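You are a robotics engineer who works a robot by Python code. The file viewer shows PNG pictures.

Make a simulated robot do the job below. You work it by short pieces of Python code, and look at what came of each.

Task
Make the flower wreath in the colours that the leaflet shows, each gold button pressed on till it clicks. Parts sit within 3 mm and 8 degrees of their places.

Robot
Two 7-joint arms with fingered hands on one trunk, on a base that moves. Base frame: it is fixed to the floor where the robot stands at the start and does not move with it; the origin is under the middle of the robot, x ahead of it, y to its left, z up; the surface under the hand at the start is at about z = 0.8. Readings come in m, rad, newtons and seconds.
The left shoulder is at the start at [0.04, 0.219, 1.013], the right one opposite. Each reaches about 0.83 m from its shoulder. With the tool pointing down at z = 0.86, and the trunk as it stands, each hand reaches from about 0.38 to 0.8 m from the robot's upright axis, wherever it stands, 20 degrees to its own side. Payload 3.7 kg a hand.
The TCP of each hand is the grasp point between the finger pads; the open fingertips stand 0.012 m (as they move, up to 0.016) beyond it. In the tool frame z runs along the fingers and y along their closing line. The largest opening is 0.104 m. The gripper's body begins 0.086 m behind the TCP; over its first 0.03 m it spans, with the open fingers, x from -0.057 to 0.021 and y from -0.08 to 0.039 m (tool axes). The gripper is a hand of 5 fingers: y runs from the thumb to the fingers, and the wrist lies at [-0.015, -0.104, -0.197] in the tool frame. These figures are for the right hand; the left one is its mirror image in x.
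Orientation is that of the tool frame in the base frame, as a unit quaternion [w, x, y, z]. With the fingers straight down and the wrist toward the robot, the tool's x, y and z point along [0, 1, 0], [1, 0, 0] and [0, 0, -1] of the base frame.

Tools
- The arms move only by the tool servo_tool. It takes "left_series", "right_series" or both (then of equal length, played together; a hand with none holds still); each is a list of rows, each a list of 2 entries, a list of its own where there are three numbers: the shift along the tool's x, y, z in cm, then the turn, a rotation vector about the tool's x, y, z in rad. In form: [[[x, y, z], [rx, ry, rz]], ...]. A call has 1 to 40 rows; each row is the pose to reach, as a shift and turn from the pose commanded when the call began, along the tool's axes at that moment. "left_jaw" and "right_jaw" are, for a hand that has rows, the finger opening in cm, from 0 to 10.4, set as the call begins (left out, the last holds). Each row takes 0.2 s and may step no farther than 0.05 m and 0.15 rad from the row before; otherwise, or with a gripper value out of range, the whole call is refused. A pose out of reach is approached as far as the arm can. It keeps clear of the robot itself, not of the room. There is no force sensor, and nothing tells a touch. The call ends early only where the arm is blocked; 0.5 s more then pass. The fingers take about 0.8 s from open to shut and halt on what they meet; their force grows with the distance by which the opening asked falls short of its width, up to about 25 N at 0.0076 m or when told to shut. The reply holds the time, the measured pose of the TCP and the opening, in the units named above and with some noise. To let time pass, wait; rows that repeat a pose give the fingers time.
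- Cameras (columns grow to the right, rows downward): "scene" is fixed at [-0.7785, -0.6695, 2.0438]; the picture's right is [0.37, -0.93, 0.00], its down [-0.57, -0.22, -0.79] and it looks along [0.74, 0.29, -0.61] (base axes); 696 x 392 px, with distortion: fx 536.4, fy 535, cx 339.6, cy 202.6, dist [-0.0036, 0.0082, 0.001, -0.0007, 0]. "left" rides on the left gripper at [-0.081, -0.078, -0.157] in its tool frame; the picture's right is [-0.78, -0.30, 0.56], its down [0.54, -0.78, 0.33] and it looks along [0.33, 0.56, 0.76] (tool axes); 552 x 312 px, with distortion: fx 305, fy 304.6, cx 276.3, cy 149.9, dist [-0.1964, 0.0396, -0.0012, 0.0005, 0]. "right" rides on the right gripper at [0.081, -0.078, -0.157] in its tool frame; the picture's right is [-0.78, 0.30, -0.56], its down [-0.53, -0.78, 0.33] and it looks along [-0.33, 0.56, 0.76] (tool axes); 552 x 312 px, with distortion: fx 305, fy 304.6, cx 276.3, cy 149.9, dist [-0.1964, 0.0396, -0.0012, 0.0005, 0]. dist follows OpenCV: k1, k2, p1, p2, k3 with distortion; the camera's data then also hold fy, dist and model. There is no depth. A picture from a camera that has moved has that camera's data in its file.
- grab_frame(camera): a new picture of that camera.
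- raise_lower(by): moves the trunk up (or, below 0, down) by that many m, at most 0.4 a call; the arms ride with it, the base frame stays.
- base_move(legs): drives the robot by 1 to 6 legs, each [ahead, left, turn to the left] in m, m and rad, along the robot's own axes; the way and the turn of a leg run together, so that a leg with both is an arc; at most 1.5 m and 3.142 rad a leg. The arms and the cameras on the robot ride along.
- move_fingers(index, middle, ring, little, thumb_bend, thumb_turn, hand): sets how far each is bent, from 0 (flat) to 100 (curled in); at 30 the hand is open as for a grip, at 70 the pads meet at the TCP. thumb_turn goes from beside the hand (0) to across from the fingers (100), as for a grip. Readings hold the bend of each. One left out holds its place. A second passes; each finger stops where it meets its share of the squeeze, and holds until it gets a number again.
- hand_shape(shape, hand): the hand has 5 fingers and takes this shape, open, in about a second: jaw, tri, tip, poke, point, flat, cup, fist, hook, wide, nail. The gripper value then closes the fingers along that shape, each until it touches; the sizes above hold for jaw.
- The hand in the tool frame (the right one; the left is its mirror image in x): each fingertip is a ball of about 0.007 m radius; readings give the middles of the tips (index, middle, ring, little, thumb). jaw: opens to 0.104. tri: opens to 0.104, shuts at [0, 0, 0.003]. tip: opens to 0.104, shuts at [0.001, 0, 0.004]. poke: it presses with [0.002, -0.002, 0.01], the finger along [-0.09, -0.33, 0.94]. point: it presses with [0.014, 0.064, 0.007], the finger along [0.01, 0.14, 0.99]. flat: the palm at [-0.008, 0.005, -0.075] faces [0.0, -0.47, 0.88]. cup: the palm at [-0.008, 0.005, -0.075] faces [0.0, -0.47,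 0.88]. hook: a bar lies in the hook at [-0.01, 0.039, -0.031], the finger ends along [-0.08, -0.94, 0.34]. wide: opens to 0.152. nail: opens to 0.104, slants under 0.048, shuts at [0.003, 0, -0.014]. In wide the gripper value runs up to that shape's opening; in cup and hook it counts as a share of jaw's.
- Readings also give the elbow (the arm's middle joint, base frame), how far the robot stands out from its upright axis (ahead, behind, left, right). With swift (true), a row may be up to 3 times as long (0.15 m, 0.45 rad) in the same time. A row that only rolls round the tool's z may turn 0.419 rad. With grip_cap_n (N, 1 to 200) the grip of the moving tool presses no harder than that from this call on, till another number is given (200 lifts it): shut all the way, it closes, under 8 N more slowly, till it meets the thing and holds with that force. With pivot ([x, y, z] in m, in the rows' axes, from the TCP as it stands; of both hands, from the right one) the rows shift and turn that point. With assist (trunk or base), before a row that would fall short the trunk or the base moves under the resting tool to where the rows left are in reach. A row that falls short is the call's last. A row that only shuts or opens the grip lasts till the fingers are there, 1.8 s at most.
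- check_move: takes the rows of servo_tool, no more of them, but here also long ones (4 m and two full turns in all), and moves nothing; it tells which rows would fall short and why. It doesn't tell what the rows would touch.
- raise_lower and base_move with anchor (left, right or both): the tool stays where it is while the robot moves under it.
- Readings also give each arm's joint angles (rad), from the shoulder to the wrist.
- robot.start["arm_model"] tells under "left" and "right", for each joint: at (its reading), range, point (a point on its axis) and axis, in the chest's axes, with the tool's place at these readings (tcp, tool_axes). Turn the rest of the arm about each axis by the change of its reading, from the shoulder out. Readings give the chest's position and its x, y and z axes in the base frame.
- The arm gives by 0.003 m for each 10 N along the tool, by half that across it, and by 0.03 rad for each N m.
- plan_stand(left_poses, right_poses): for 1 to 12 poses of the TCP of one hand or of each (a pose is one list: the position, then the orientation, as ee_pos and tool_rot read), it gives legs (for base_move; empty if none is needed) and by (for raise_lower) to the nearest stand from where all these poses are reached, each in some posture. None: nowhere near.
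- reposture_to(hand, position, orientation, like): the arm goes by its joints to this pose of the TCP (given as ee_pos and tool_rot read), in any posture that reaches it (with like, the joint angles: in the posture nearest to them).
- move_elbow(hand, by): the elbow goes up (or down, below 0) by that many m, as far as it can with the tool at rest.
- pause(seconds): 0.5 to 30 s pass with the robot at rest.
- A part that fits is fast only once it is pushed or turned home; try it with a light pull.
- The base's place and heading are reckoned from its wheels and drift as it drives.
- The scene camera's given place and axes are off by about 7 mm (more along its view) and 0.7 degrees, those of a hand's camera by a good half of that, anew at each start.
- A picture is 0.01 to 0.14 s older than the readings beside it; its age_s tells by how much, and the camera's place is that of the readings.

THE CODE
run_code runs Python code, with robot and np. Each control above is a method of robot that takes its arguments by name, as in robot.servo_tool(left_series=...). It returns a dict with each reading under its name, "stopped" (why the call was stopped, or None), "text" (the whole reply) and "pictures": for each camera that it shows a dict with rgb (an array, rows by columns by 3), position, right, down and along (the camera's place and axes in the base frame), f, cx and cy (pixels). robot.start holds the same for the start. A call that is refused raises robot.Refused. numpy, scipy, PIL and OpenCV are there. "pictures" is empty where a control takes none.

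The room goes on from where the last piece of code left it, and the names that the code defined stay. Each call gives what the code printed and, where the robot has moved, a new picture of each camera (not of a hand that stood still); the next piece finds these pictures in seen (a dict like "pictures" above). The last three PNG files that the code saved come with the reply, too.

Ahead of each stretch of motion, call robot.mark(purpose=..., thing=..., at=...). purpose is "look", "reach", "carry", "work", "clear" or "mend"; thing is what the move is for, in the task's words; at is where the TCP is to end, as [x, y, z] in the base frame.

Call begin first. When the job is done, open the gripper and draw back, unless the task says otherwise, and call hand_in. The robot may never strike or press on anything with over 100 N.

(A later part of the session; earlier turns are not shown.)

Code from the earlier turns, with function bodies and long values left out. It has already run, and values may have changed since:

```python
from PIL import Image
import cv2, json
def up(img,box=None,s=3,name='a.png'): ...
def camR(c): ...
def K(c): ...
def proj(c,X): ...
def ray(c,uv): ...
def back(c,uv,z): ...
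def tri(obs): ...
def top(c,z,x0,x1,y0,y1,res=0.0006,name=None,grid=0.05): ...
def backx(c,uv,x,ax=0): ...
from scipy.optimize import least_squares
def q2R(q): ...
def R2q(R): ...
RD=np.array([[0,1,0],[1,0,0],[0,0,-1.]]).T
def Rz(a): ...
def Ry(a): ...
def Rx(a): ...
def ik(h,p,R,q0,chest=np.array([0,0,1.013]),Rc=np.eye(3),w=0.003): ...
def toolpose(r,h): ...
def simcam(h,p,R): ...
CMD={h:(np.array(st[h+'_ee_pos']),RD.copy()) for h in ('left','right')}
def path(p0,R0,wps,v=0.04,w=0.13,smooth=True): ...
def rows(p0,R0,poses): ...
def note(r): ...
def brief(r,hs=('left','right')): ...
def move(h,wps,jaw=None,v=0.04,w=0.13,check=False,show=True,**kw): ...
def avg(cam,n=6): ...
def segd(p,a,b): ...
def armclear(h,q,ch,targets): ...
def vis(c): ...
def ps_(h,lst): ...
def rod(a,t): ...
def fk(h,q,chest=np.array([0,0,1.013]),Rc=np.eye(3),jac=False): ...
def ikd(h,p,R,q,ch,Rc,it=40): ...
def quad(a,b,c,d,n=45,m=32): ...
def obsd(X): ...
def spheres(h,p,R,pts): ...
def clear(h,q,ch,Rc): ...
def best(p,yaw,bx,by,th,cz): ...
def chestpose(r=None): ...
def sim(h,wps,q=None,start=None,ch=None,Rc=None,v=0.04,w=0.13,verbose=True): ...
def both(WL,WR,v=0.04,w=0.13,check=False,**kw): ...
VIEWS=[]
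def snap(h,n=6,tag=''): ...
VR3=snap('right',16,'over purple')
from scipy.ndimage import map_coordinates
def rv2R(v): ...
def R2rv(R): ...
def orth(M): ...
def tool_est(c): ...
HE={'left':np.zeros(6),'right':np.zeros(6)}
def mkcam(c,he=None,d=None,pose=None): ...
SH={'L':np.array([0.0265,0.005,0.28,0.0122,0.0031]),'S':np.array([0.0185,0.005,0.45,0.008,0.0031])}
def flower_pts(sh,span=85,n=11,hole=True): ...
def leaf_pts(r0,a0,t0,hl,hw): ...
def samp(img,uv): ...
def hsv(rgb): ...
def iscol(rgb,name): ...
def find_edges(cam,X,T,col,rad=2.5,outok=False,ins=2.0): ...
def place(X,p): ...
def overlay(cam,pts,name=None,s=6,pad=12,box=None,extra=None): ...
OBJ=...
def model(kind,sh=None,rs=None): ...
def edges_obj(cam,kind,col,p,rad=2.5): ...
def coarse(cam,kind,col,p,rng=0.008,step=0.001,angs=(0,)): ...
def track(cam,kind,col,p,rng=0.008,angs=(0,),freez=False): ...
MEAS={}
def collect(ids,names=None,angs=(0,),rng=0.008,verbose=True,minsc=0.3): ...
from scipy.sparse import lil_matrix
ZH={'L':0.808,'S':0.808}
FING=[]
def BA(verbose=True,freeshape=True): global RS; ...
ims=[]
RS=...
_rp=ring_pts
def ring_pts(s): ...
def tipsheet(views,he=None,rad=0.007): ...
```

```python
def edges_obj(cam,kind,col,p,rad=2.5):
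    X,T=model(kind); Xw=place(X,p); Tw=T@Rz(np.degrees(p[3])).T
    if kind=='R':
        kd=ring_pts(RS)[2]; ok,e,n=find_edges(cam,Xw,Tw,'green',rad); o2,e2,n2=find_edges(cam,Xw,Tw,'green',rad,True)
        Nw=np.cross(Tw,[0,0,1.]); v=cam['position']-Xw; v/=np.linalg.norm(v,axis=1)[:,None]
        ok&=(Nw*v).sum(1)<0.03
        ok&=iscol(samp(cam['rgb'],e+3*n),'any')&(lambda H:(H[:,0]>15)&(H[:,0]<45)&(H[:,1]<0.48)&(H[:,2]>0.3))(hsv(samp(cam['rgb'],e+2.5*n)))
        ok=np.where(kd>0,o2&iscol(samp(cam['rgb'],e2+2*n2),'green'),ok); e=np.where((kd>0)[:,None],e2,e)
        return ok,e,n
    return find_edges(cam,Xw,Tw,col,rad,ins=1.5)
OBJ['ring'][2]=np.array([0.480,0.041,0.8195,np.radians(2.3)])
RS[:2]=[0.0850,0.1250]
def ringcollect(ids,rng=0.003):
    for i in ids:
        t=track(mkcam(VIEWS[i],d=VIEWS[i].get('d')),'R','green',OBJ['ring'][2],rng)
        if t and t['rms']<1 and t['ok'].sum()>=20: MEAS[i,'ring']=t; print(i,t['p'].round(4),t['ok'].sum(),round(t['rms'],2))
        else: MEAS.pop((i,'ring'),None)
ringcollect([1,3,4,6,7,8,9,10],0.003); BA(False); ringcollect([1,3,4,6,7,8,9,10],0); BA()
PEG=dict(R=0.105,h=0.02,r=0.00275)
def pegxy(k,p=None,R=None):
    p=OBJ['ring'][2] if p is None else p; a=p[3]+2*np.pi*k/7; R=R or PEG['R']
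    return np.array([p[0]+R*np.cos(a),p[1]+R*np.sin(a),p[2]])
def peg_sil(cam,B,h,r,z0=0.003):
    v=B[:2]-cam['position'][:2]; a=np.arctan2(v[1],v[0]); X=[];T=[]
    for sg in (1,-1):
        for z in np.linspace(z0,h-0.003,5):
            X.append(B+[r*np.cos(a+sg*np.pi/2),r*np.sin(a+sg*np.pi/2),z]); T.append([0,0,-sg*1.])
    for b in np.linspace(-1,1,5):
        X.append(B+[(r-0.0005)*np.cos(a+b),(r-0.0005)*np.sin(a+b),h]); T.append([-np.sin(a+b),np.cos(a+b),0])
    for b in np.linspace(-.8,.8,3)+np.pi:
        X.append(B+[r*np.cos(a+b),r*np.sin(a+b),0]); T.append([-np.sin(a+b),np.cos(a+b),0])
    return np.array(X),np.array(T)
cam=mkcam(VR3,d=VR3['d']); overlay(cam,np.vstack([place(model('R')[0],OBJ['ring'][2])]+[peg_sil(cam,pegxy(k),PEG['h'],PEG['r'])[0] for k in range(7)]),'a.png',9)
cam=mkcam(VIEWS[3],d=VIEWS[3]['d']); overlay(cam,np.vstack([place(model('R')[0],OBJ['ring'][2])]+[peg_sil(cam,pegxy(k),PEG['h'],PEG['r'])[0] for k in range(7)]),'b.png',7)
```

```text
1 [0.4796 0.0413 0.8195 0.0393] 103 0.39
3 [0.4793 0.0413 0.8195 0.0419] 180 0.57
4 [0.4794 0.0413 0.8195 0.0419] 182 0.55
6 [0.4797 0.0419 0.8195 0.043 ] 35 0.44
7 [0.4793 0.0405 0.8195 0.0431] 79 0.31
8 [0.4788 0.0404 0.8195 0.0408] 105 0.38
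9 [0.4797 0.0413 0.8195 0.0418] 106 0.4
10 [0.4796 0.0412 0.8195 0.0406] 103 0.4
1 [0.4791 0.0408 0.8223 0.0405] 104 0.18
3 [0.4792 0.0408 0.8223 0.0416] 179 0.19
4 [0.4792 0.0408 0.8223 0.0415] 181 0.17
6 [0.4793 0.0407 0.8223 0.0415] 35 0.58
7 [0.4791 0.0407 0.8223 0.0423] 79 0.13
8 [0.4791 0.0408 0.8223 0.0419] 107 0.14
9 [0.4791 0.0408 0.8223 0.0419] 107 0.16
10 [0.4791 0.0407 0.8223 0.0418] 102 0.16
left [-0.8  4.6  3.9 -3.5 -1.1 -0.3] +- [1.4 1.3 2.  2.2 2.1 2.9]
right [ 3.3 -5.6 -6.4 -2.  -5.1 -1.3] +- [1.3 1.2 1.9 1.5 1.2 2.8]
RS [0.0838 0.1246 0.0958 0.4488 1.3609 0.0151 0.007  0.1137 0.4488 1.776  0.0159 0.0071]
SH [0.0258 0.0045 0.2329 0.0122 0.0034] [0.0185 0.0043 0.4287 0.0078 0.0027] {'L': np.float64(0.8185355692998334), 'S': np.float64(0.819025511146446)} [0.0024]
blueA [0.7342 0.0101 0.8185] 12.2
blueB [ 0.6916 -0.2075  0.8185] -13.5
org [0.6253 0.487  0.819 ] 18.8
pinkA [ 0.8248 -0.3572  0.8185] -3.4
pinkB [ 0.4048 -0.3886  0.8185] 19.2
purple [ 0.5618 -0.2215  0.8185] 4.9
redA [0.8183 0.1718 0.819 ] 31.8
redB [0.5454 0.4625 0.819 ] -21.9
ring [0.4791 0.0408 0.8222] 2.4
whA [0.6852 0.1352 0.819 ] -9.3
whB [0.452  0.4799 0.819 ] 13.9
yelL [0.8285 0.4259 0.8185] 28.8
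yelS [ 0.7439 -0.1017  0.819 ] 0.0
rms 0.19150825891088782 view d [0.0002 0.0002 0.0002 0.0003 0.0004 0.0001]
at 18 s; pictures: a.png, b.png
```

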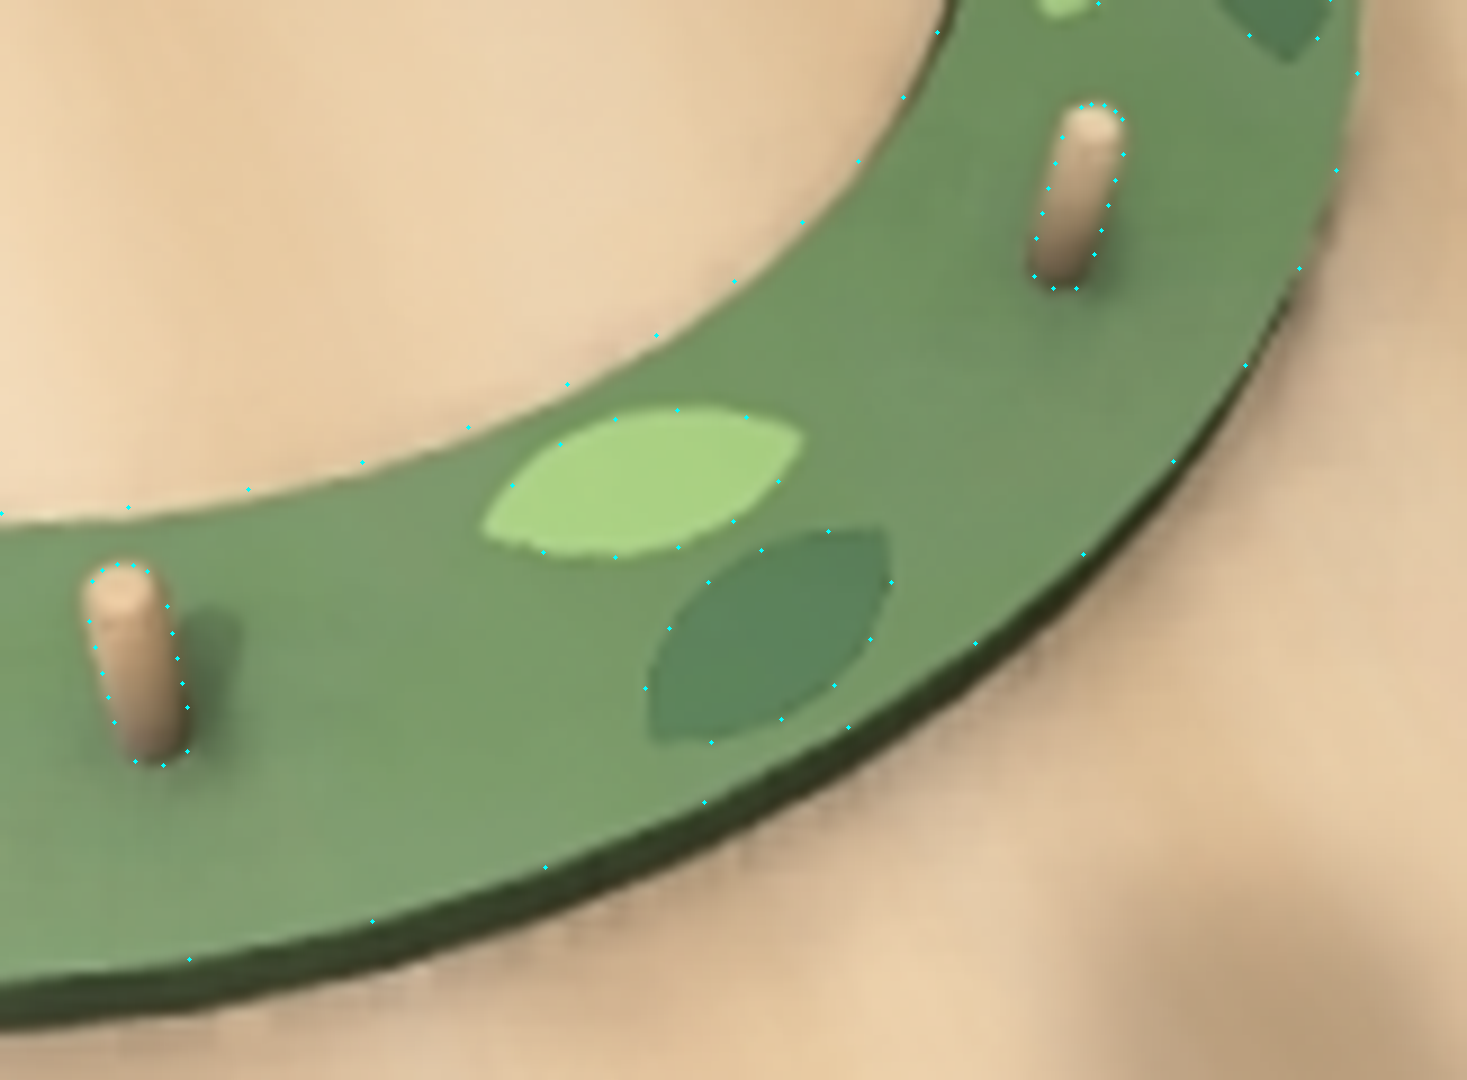

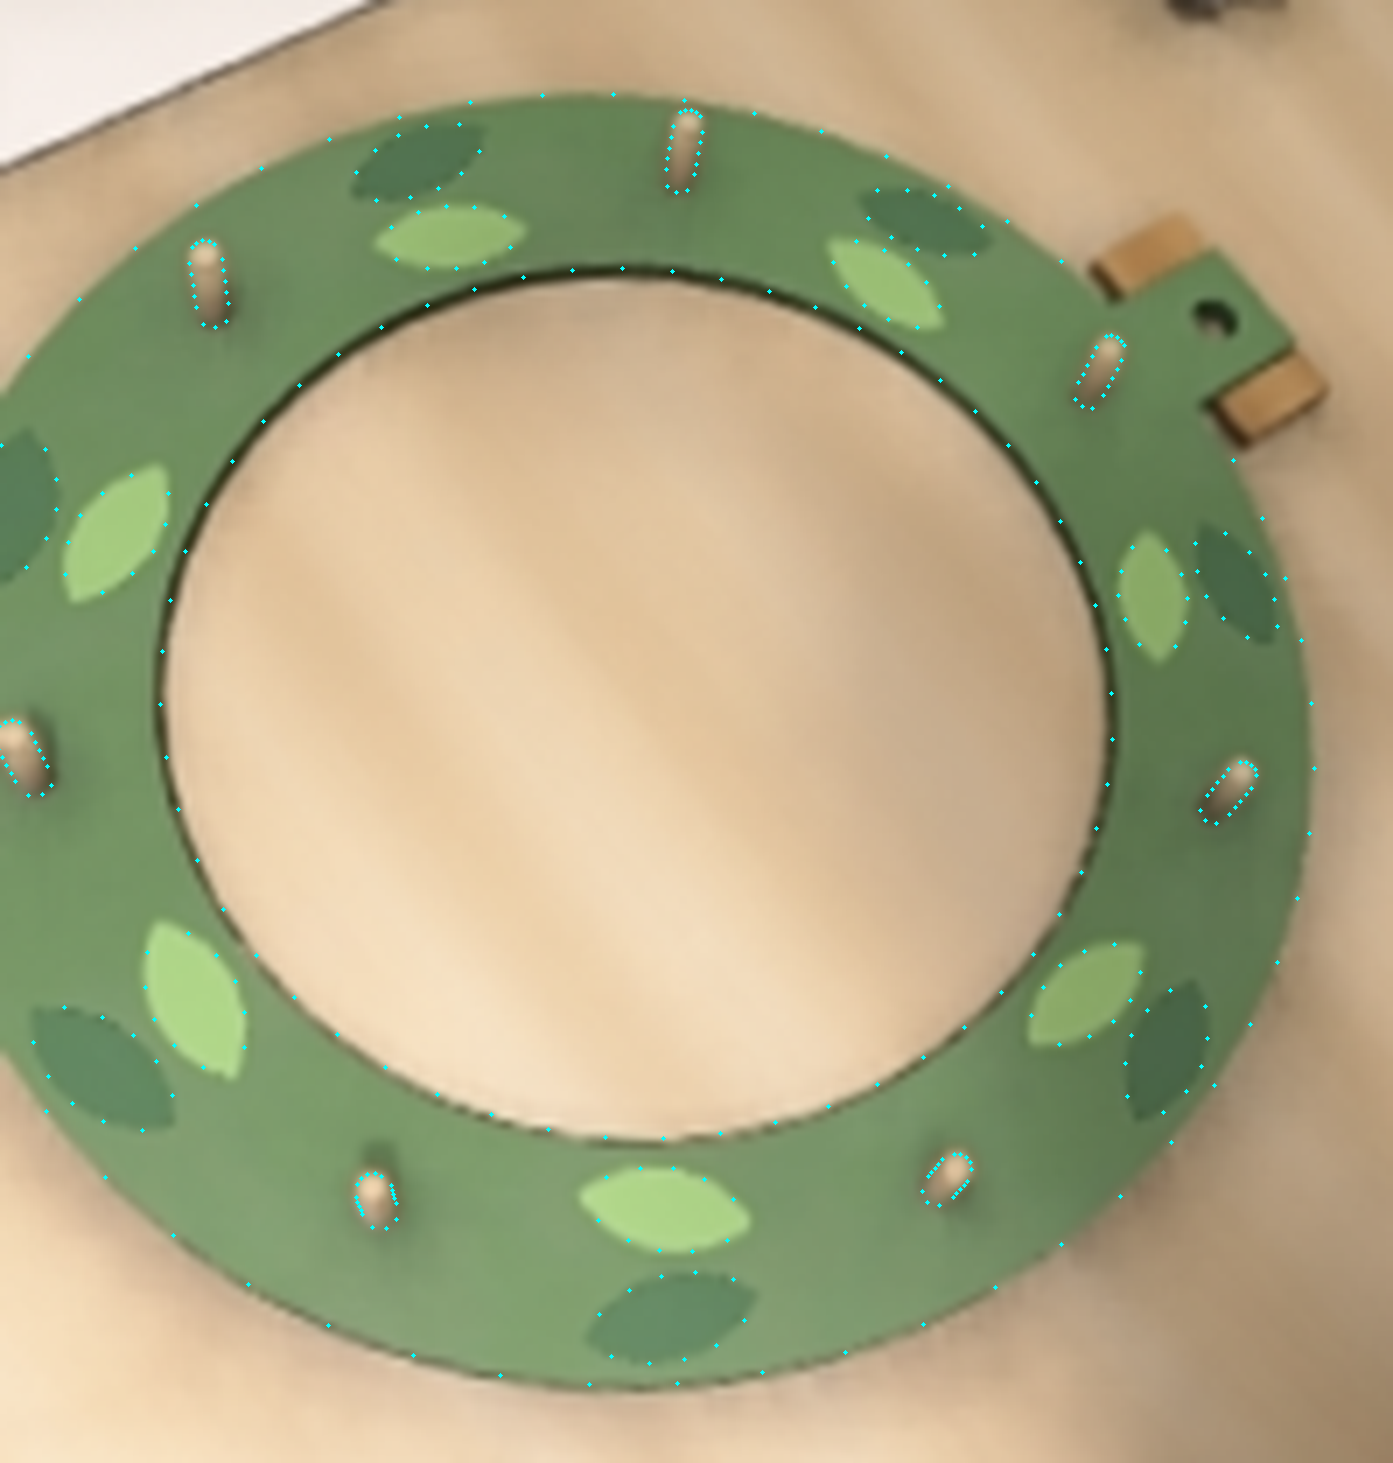

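```python
def ring_pts(s):
    s=np.array(s); dz=s[3]; s[3]=s[8]=np.pi/7; X,T,k=_rp(s); X[k>0,2]+=dz; return X,T,k
RS[3]=0.0015; OBJ['ring'][2][2]-=0.0015
BA(False); ringcollect([1,3,4,6,7,8,9,10],0); BA()
p=OBJ['purple'][2]; yaw=np.degrees(p[3])+30
tg=np.array([p[0],p[1],ZH['L']-0.004+0.011-0.001])
robot.mark(purpose='reach',thing='purple large flower',at=tg.tolist())
r=move('right',[(tg+[0,0,0.012],Rz(yaw)@RD,0.02),(tg,Rz(yaw)@RD,0.006)],jaw=7.5); print(r['right_fingertips'],r['right_bend'])
V=snap('right',8,'at purple'); cam=mkcam(V)
t=track(cam,'L','purple',p,0.003,freez=True); print(t['p'],t['rms'],t['ok'].sum(),cam['tool'][0])
up(V['rgb'],(180,110,380,312),6,'a.png')
```

```text
1 [0.479  0.0408 0.8211 0.0403] 104 0.18
3 [0.4791 0.0408 0.8211 0.0416] 179 0.15
4 [0.479  0.0408 0.8211 0.0415] 181 0.17
6 [0.4791 0.0407 0.8211 0.042 ] 35 0.42
7 [0.4789 0.0408 0.8211 0.0424] 79 0.12
8 [0.479  0.0408 0.8211 0.0418] 107 0.14
9 [0.479  0.0409 0.8211 0.0415] 107 0.15
10 [0.479  0.0408 0.8211 0.0416] 101 0.15
left [-0.7  4.6  3.9 -3.1 -1.2 -0.2] +- [1.4 1.3 2.  2.2 2.1 2.9]
right [ 3.5 -5.5 -6.4 -1.7 -5.3 -1.3] +- [1.3 1.2 1.9 1.5 1.2 2.8]
RS [0.0836 0.1249 0.0958 0.0012 1.3611 0.0151 0.007  0.1137 0.4488 1.7768 0.0159 0.0071]
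SH [0.0258 0.0045 0.2329 0.0122 0.0034] [0.0185 0.0043 0.4294 0.0078 0.0027] {'L': np.float64(0.818410150910622), 'S': np.float64(0.8188377224528344)} [0.0024]
blueA [0.7341 0.0102 0.8184] 12.2
blueB [ 0.6915 -0.2075  0.8184] -13.5
org [0.6253 0.4871 0.8188] 18.8
pinkA [ 0.8248 -0.3572  0.8184] -3.4
pinkB [ 0.4047 -0.3886  0.8184] 19.2
purple [ 0.5617 -0.2214  0.8184] 4.9
redA [0.8182 0.1719 0.8188] 31.8
redB [0.5454 0.4625 0.8188] -21.9
ring [0.479  0.0408 0.8211] 2.4
whA [0.6851 0.1353 0.8188] -9.3
whB [0.452  0.48   0.8188] 13.9
yelL [0.8284 0.4259 0.8184] 28.8
yelS [ 0.7438 -0.1017  0.8188] 0.0
rms 0.18983768752264793 view d [0.0002 0.0002 0.0002 0.0004 0.0004 0.0001]
t 19.5 stopped None base [-0.0015, 0.001, 0.003] chest [0.0014, 0.0007, 1.1643]
  right [ 0.5605 -0.2206  0.8235] err mm [-1.2  0.8 -0.9] rot err [-0.003 -0.001 -0.002] w 0.078 elbow [0.2326, -0.4442, 1.0553] q [1.031, 0.855, -1.225, 1.517, 1.223, -0.831, 0.01]
[[0.0, 0.0442, 0.005], [-0.0098, -0.0043, -0.047], [-0.0249, -0.0067, -0.0549], [-0.0361, -0.0072, -0.0614], [-0.0002, -0.0447, 0.0025]] [41.0, 93.0, 95.0, 96.0, 40.0, 100.0]
[ 0.56008817 -0.22145685  0.81944616  0.08775668] 0.3277510948524597 46 [ 0.56104574 -0.22134415  0.82427082]
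at 20 s; pictures: scene, right, a.png
```

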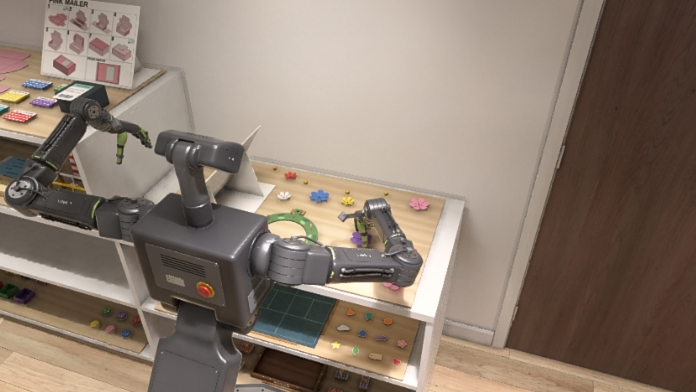

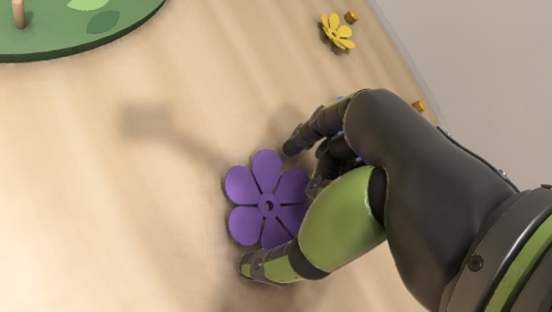

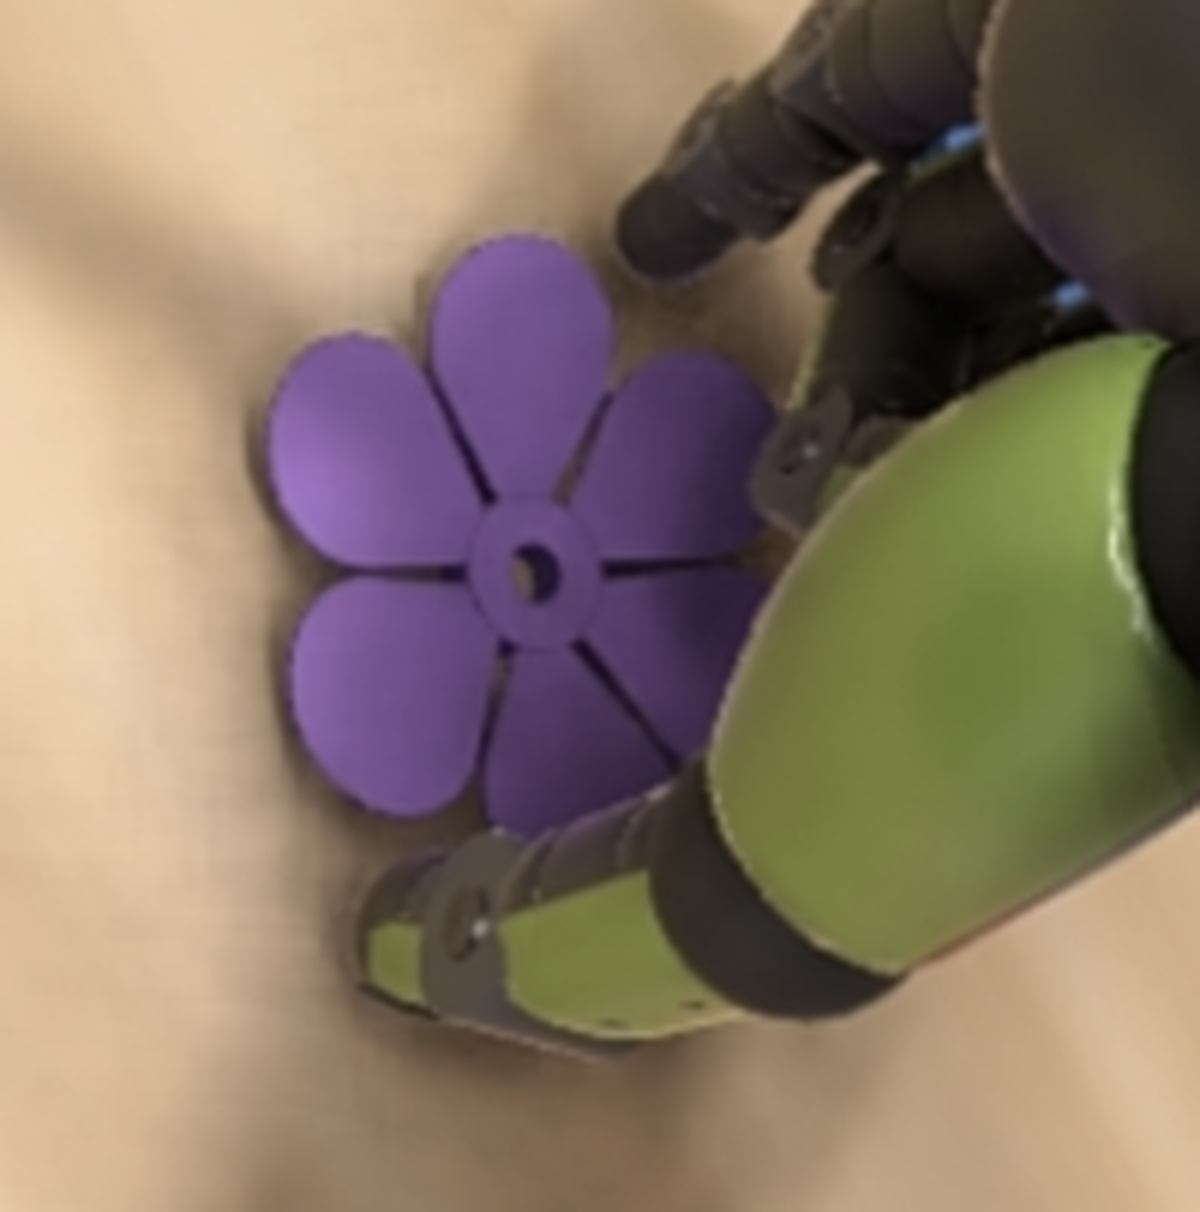

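```python
def tipz(r,h='right'):
    p,R=toolpose(r,h); return [(p+R@np.array(r[h+'_fingertips'][i])).round(4) for i in (0,4)]
Va=V; ta=track(mkcam(Va),'L','purple',p,0.003)
tg2=tg+[0,0,-0.003]
r=move('right',[(tg2,Rz(yaw)@RD)]); print(r['right_fingertips'],r['right_bend'],tipz(r))
V=snap('right',8,'at purple2')
def relcam(V,items):
    # camera shift from fixed objects
    cam=mkcam(V); D=[]
    for nm in items:
        k,col,pp=OBJ[nm][:3]; t=track(cam,k,col,pp,0.003)
        if t: D.append((model(k)[0][t['ok']],pp,t))
    f=lambda d:np.concatenate([((proj(mkcam(V,d=d),place(X,pp))-t['e'][t['ok']])*t['n'][t['ok']]).sum(1)/0.3 for X,pp,t in D]+[d[3:]/0.002])
    s=least_squares(f,np.zeros(6),loss='soft_l1',x_scale=1e-3); return mkcam(V,d=s.x)['tool'],s.x
for v_ in (Va,V):
    (pp,RR),d=relcam(v_,['purple','ring','yelS']); print(pp.round(4),(d*1000).round(1),v_['cmd'][0])
up(V['rgb'],(180,110,380,312),6,'a.png')
```

```text
t 20.1 stopped None base [-0.0015, 0.001, 0.003] chest [0.0015, 0.0008, 1.1643]
  right [ 0.5619 -0.2207  0.8216] err mm [0.2 0.7 0.2] rot err [-0.003 -0.001 -0.002] w 0.078 elbow [0.2343, -0.4467, 1.0542] q [1.028, 0.853, -1.225, 1.511, 1.222, -0.827, 0.007]
[[0.0, 0.0442, 0.005], [-0.0098, -0.0043, -0.047], [-0.0249, -0.0067, -0.0549], [-0.0361, -0.0072, -0.0614], [-0.0002, -0.0447, 0.0025]] [41.0, 93.0, 95.0, 96.0, 40.0, 100.0] [array([ 0.5982, -0.1955,  0.8166]), array([ 0.5253, -0.2464,  0.8191])]
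[ 0.5618 -0.2212  0.8246] [0.8 0.1 0.4 1.7 0.8 0.4] [ 0.56174291 -0.22141618  0.82441015]
[ 0.5618 -0.2213  0.8224] [ 0.3 -0.   0.5  1.3  1.8  0.5] [ 0.56174291 -0.22141618  0.82141015]
at 20 s; pictures: scene, a.png
```

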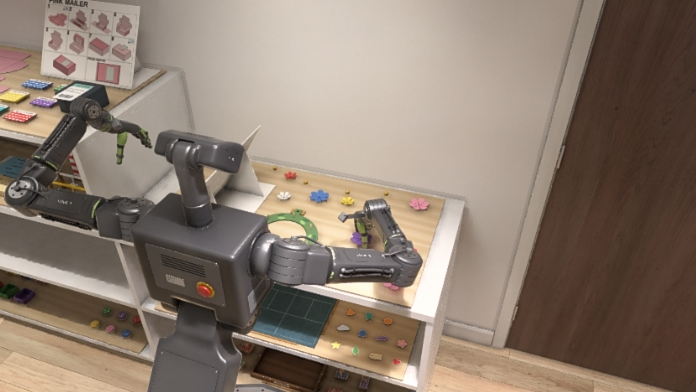

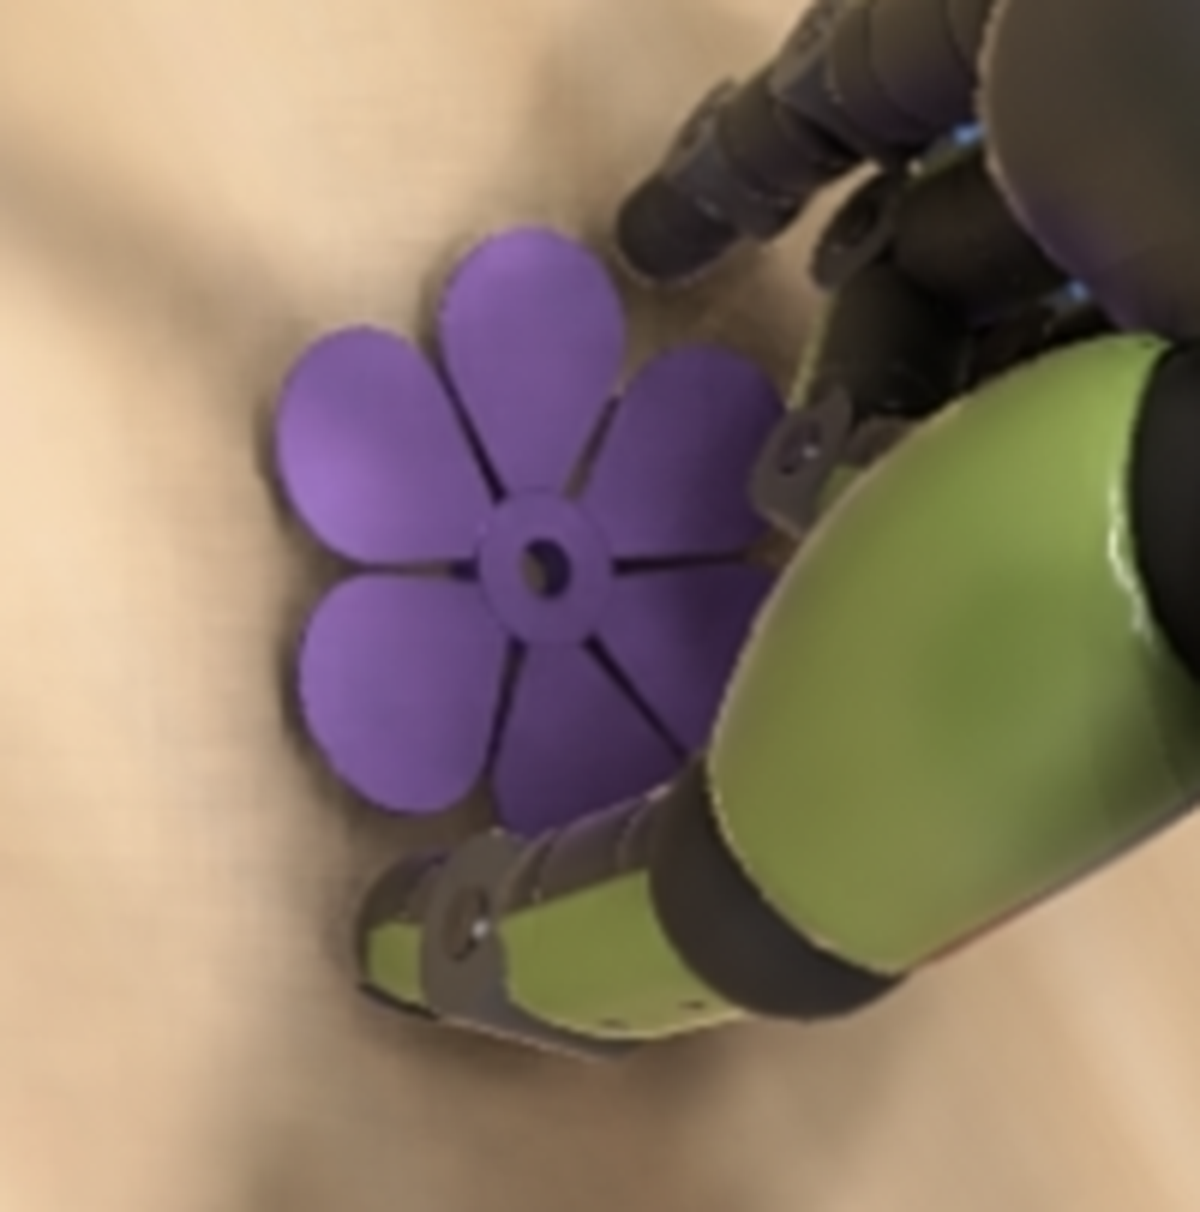

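```python
Vb=V
tg3=tg2+[0,0,-0.002]
r=move('right',[(tg3,Rz(yaw)@RD)]); print(r['right_fingertips'],r['right_bend'],tipz(r))
V=snap('right',8,'at purple3')
for v_ in (Va,Vb,V):
    (pp,RR),d=relcam(v_,['purple','ring','yelS']); print(pp.round(4),(d*1000).round(1),v_['cmd'][0])
up(V['rgb'],(180,110,380,312),6,'a.png')
```

```text
t 20.6 stopped None base [-0.0015, 0.001, 0.003] chest [0.0012, 0.0007, 1.1643]
  right [ 0.5624 -0.2218  0.8205] err mm [ 0.7 -0.4  1.1] rot err [-0.001 -0.002 -0.002] w 0.0779 elbow [0.2341, -0.446, 1.053] q [1.025, 0.852, -1.225, 1.506, 1.223, -0.822, 0.003]
[[0.0, 0.0442, 0.005], [-0.0098, -0.0043, -0.047], [-0.0249, -0.0067, -0.0549], [-0.0361, -0.0072, -0.0614], [-0.0002, -0.0447, 0.0025]] [41.0, 93.0, 95.0, 96.0, 40.0, 100.0] [array([ 0.5987, -0.1966,  0.8155]), array([ 0.5258, -0.2475,  0.818 ])]
[ 0.5618 -0.2212  0.8246] [0.8 0.1 0.4 1.7 0.8 0.4] [ 0.56174291 -0.22141618  0.82441015]
[ 0.5618 -0.2213  0.8224] [ 0.3 -0.   0.5  1.3  1.8  0.5] [ 0.56174291 -0.22141618  0.82141015]
[ 0.5631 -0.222   0.8199] [ 1.1 -0.8  0.   2.9 -1.1  1. ] [ 0.56174291 -0.22141618  0.81941015]
at 21 s; pictures: scene, a.png
```

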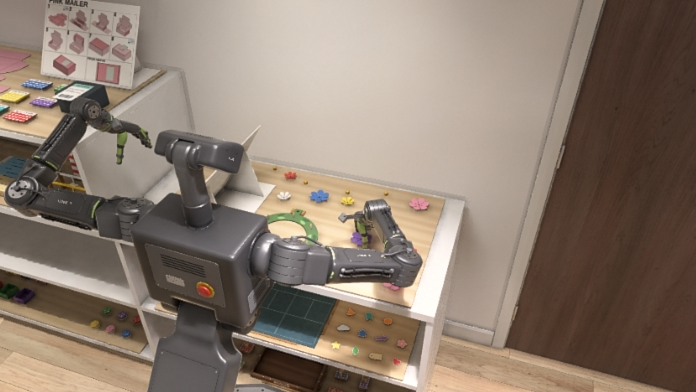

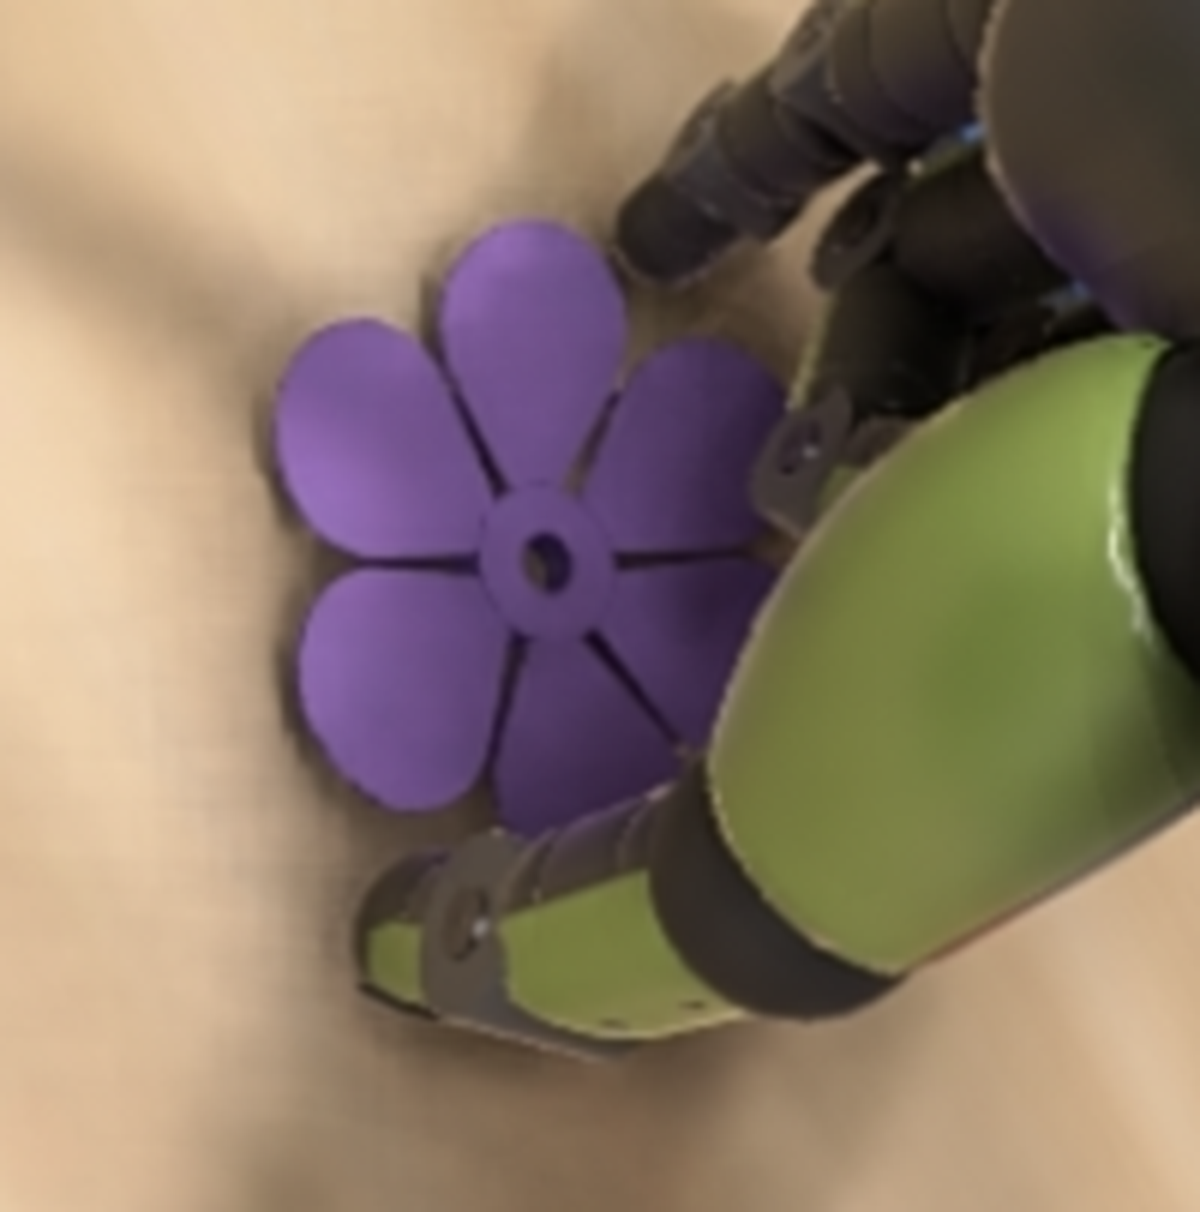

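```python
tg=np.array([p[0],p[1],0.8222]); Rg=Rz(yaw)@RD
robot.mark(purpose='reach',thing='purple large flower',at=tg.tolist())
r=move('right',[(tg,Rg),(tg,Rg),(tg,Rg)],jaw=0,grip_cap_n=6); print(r['right_fingertips'],r['right_bend'])
Vg=snap('right',8,'grip purple')
up(Vg['rgb'],(180,110,380,312),5,'a.png')
```

```text
t 21.7 stopped None base [-0.0015, 0.001, 0.003] chest [0.0015, 0.0008, 1.1643]
  right [ 0.5618 -0.2216  0.8221] err mm [ 0.1 -0.2 -0.1] rot err [-0.003 -0.001 -0.002] w 0.0483 elbow [0.2329, -0.4459, 1.0564] q [1.028, 0.853, -1.223, 1.51, 1.223, -0.827, 0.003]
[[-0.0006, 0.0284, 0.0029], [-0.0091, -0.0047, -0.0555], [-0.0248, -0.0073, -0.0621], [-0.036, -0.0076, -0.0673], [0.0, -0.0317, 0.0029]] [53.0, 98.0, 100.0, 100.0, 51.0, 100.0]
at 22 s; pictures: scene, right, a.png
```

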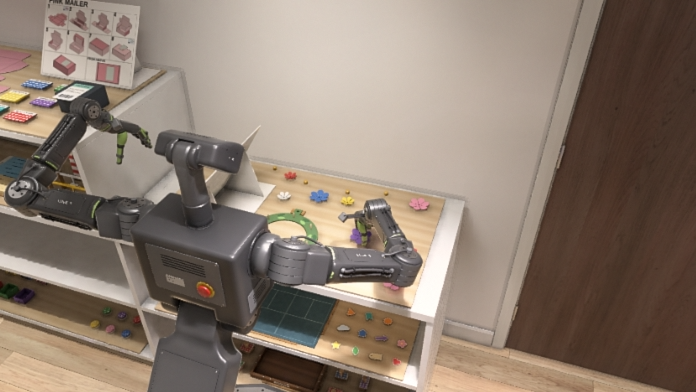

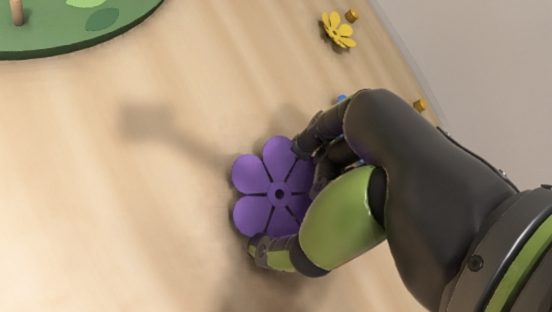

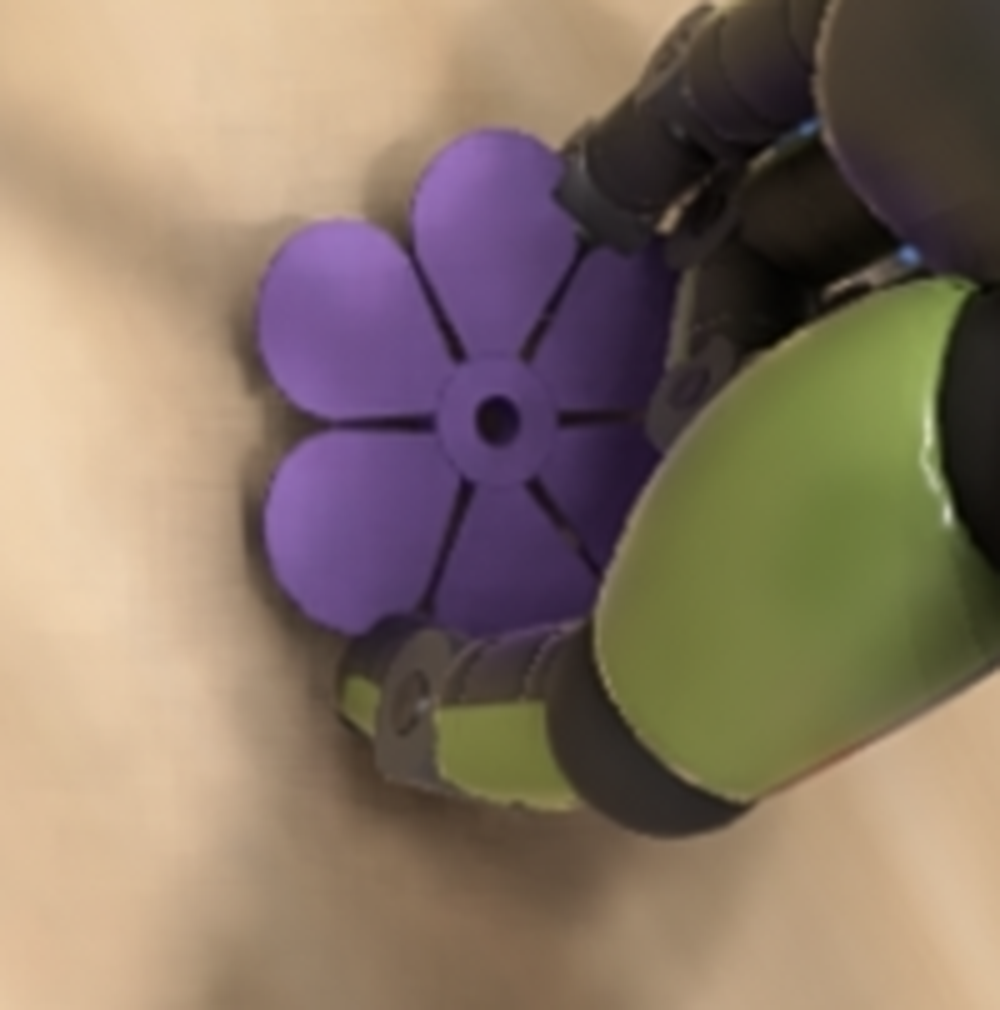

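```python
def track6(cam,X,T,col,p,R,rads=(8,6,4,3,2,1.5,1.5),prior=None,ins=1.5):
    p=np.array(p,float)
    for rad in rads:
        ok,e,n=find_edges(cam,X@R.T+p,T@R.T,col,rad,ins=ins)
        if ok.sum()<10: return None
        def f(x):
            r=((proj(cam,X[ok]@(rv2R(x[3:])@R).T+p+x[:3])-e[ok])*n[ok]).sum(1)
            ex=[x[:3]*20,x[3:]*0.5]
            if prior is not None: ex.append(prior(p+x[:3],rv2R(x[3:])@R))
            return np.concatenate([r]+ex)
        s=least_squares(f,np.zeros(6),loss='soft_l1',f_scale=0.3,x_scale=[1e-3]*3+[.03]*3); p=p+s.x[:3]; R=rv2R(s.x[3:])@R
    rr=s.fun[:ok.sum()]
    return dict(p=p,R=R,ok=ok,e=e,n=n,rms=np.sqrt(np.mean(rr**2)))
cam=mkcam(Vg); X,T=model('L')
p0=back(cam,(279,193.5),0.825); R0=rv2R(-0.25*Rg[:,0]*-1)@Rz(yaw-30)
for sg in (1,-1):
    t=track6(cam,X,T,'purple',p0,rv2R(sg*0.25*Rg[:,0])@Rz(yaw-30))
    print(t['p'].round(4),t['R'][:,2].round(3),t['rms'],t['ok'].sum(),'in tool',(Rg.T@(t['p']-cam['tool'][0])).round(4),(Rg.T@t['R'][:,2]).round(3))
tips=np.array(Vg['r']['right_fingertips'])[[0,4]]@Rg.T+cam['tool'][0]
print('tips in flower frame',((tips-t['p'])@t['R']).round(4))
overlay(cam,np.vstack([X@t['R'].T+t['p'],tips]),'a.png',8)
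```

```text
[ 0.5648 -0.2172  0.8249] [-0.115 -0.133  0.984] 0.4212366546218281 31 in tool [ 0.002   0.005  -0.0031] [-0.044 -0.17  -0.984]
[ 0.5649 -0.2181  0.8275] [-0.18  -0.048  0.982] 0.4445377093155127 33 in tool [ 0.0011  0.0045 -0.0057] [ 0.064 -0.175 -0.982]
tips in flower frame [[ 0.0195  0.0103 -0.0127]
 [-0.0316 -0.0196 -0.0021]]
at 22 s; pictures: a.png
```

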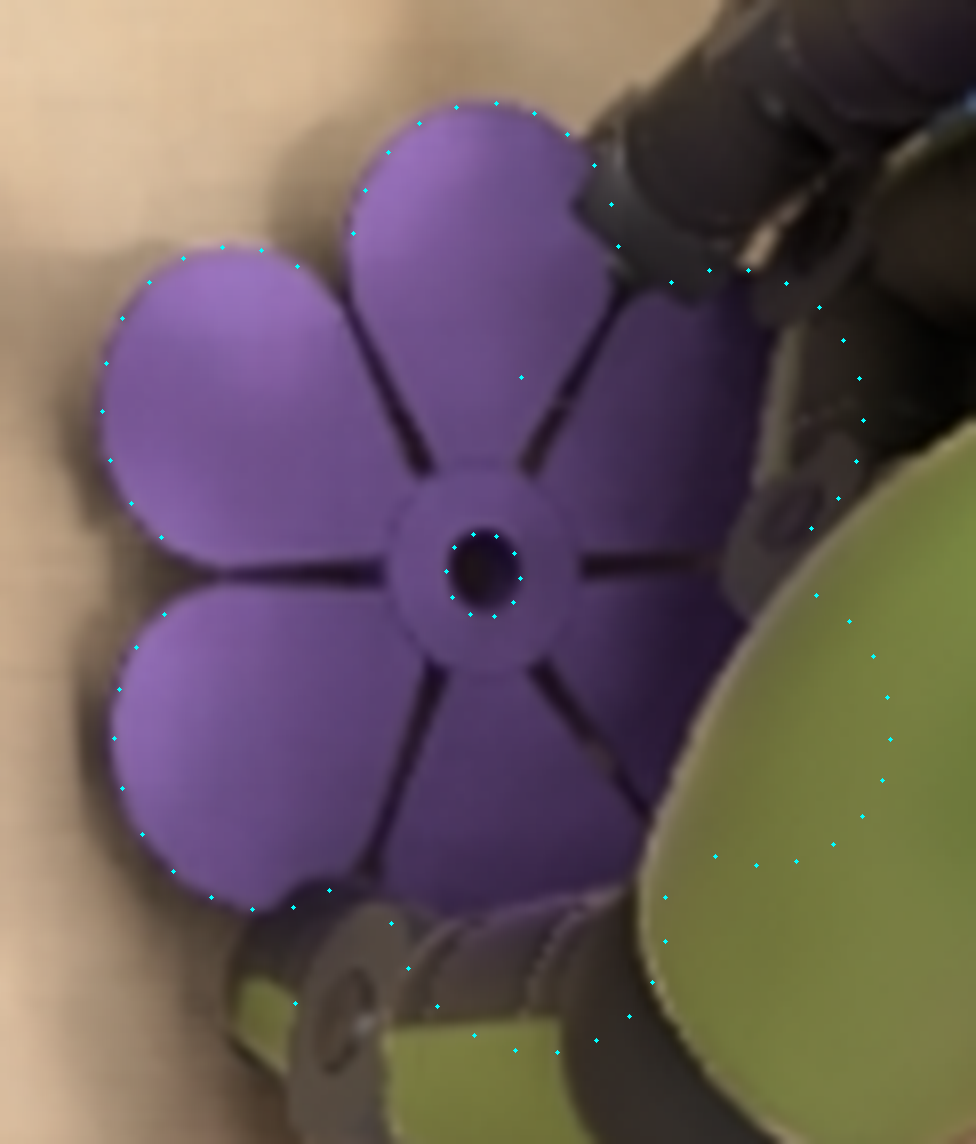

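```python
robot.mark(purpose='mend',thing='purple large flower',at=[p[0],p[1],0.8263])
tg=np.array([p[0],p[1],0.8263])
r=move('right',[(CMD['right'][0],Rg),(CMD['right'][0],Rg),(tg,Rg)],jaw=7.6); print(r['right_fingertips'],r['right_bend'])
V=snap('right',8,'purple reopened'); cam=mkcam(V)
t=track(cam,'L','purple',p,0.008,angs=range(-12,13,4)); print(t['p'],np.degrees(t['p'][3]),t['rms'],t['ok'].sum(),cam['tool'][0])
overlay(cam,place(X,t['p']),'a.png',6,pad=35)
```

```text
t 23.6 stopped None base [-0.0015, 0.001, 0.003] chest [0.0015, 0.0008, 1.1643]
  right [ 0.5624 -0.2215  0.8271] err mm [ 0.7 -0.1  0.8] rot err [-0.003 -0.001 -0.001] w 0.0779 elbow [0.2338, -0.4499, 1.0584] q [1.033, 0.857, -1.22, 1.518, 1.225, -0.836, 0.009]
[[-0.0006, 0.0455, 0.0042], [-0.0088, -0.0039, -0.0471], [-0.0254, -0.0066, -0.0568], [-0.038, -0.008, -0.0622], [-0.0007, -0.0468, 0.0041]] [40.0, 93.0, 95.0, 96.0, 39.0, 99.0]
[ 0.56861554 -0.21812286  0.8184103   0.10661414] 6.10854012295842 0.4421976705318378 49 [ 0.56243628 -0.22164678  0.82666893]
at 24 s; pictures: scene, right, a.png
```

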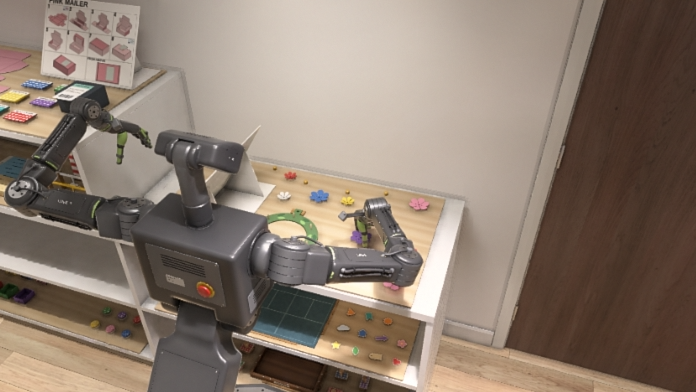

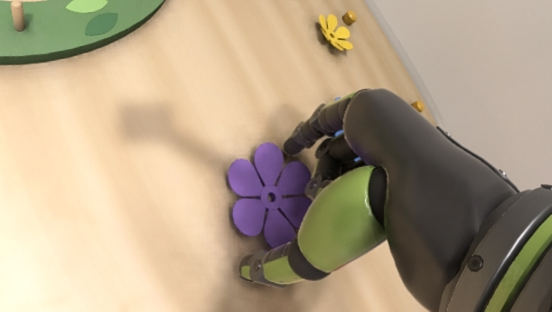

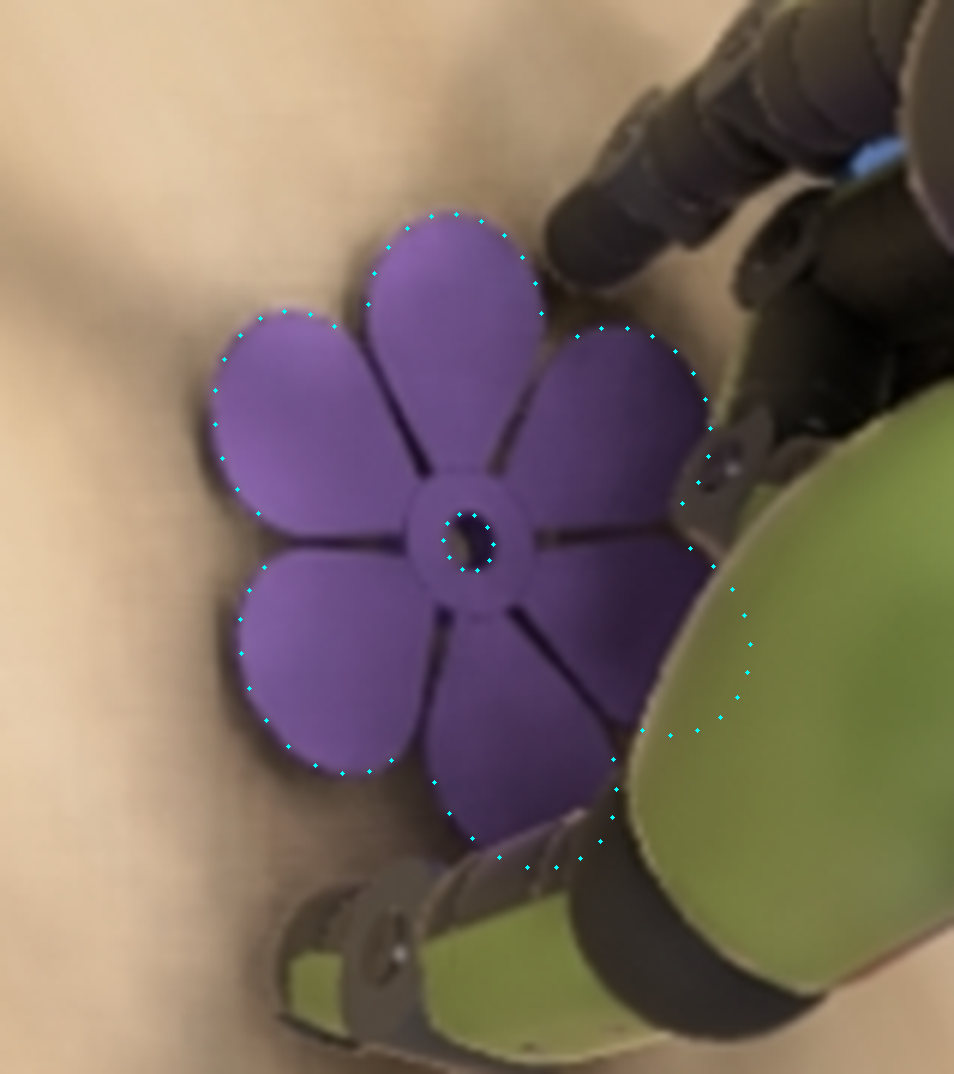

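```python
p=t['p'].copy(); yaw=np.degrees(p[3])+30; Rg=Rz(yaw)@RD
tg=np.array([p[0],p[1],0.8260])-0.001*Rg[:,1]
robot.mark(purpose='mend',thing='purple large flower',at=tg.tolist())
r=move('right',[(tg,Rg)])
r=move('right',[(tg,Rg)],jaw=0,grip_cap_n=5); print(r['right_fingertips'],r['right_bend'])
Vg=snap('right',8,'grip purple'); cam=mkcam(Vg)
t6=track6(cam,X,T,'purple',p[:3],Rz(yaw-30),rads=(4,3,2,1.5,1.5)); t=t6
print(t['p'].round(4),t['R'][:,2].round(3),t['rms'],t['ok'].sum(),'in tool',(Rg.T@(t['p']-cam['tool'][0])).round(4),(Rg.T@t['R'][:,2]).round(3))
tips=np.array(Vg['r']['right_fingertips'])[[0,4]]@Rg.T+cam['tool'][0]
print('tips in flower frame',((tips-t['p'])@t['R']).round(4))
overlay(cam,np.vstack([X@t['R'].T+t['p'],tips]),'a.png',8,pad=20)
```

```text
t 24.2 stopped None base [-0.0015, 0.001, 0.003] chest [0.0018, 0.0009, 1.1643]
  right [ 0.5687 -0.2182  0.8244] err mm [ 0.9  0.5 -1.6] rot err [-0.002  0.001  0.001] w 0.0779 elbow [0.2414, -0.4399, 1.0559] q [1.042, 0.831, -1.22, 1.477, 1.257, -0.841, -0.047]
t 25.9 stopped None base [-0.0015, 0.001, 0.003] chest [0.0009, 0.001, 1.1643]
  right [ 0.569  -0.2176  0.8288] err mm [1.2 1.1 2.8] rot err [-0.002 -0.004  0.001] w 0.0454 elbow [0.2416, -0.4419, 1.0583] q [1.045, 0.831, -1.218, 1.477, 1.257, -0.843, -0.045]
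[[-0.0002, 0.0249, 0.0036], [-0.009, -0.0042, -0.0525], [-0.0248, -0.007, -0.0595], [-0.037, -0.0086, -0.0657], [-0.0003, -0.0334, 0.0027]] [56.0, 96.0, 98.0, 99.0, 50.0, 100.0]
[ 0.5663 -0.2185  0.8193] [0.003 0.006 1.   ] 0.47096238691161374 44 in tool [ 0.0009 -0.0022  0.0083] [ 0.003  0.006 -1.   ]
tips in flower frame [[ 0.0239  0.0127  0.0049]
 [-0.0264 -0.0168  0.0054]]
at 26 s; pictures: scene, right, a.png
```

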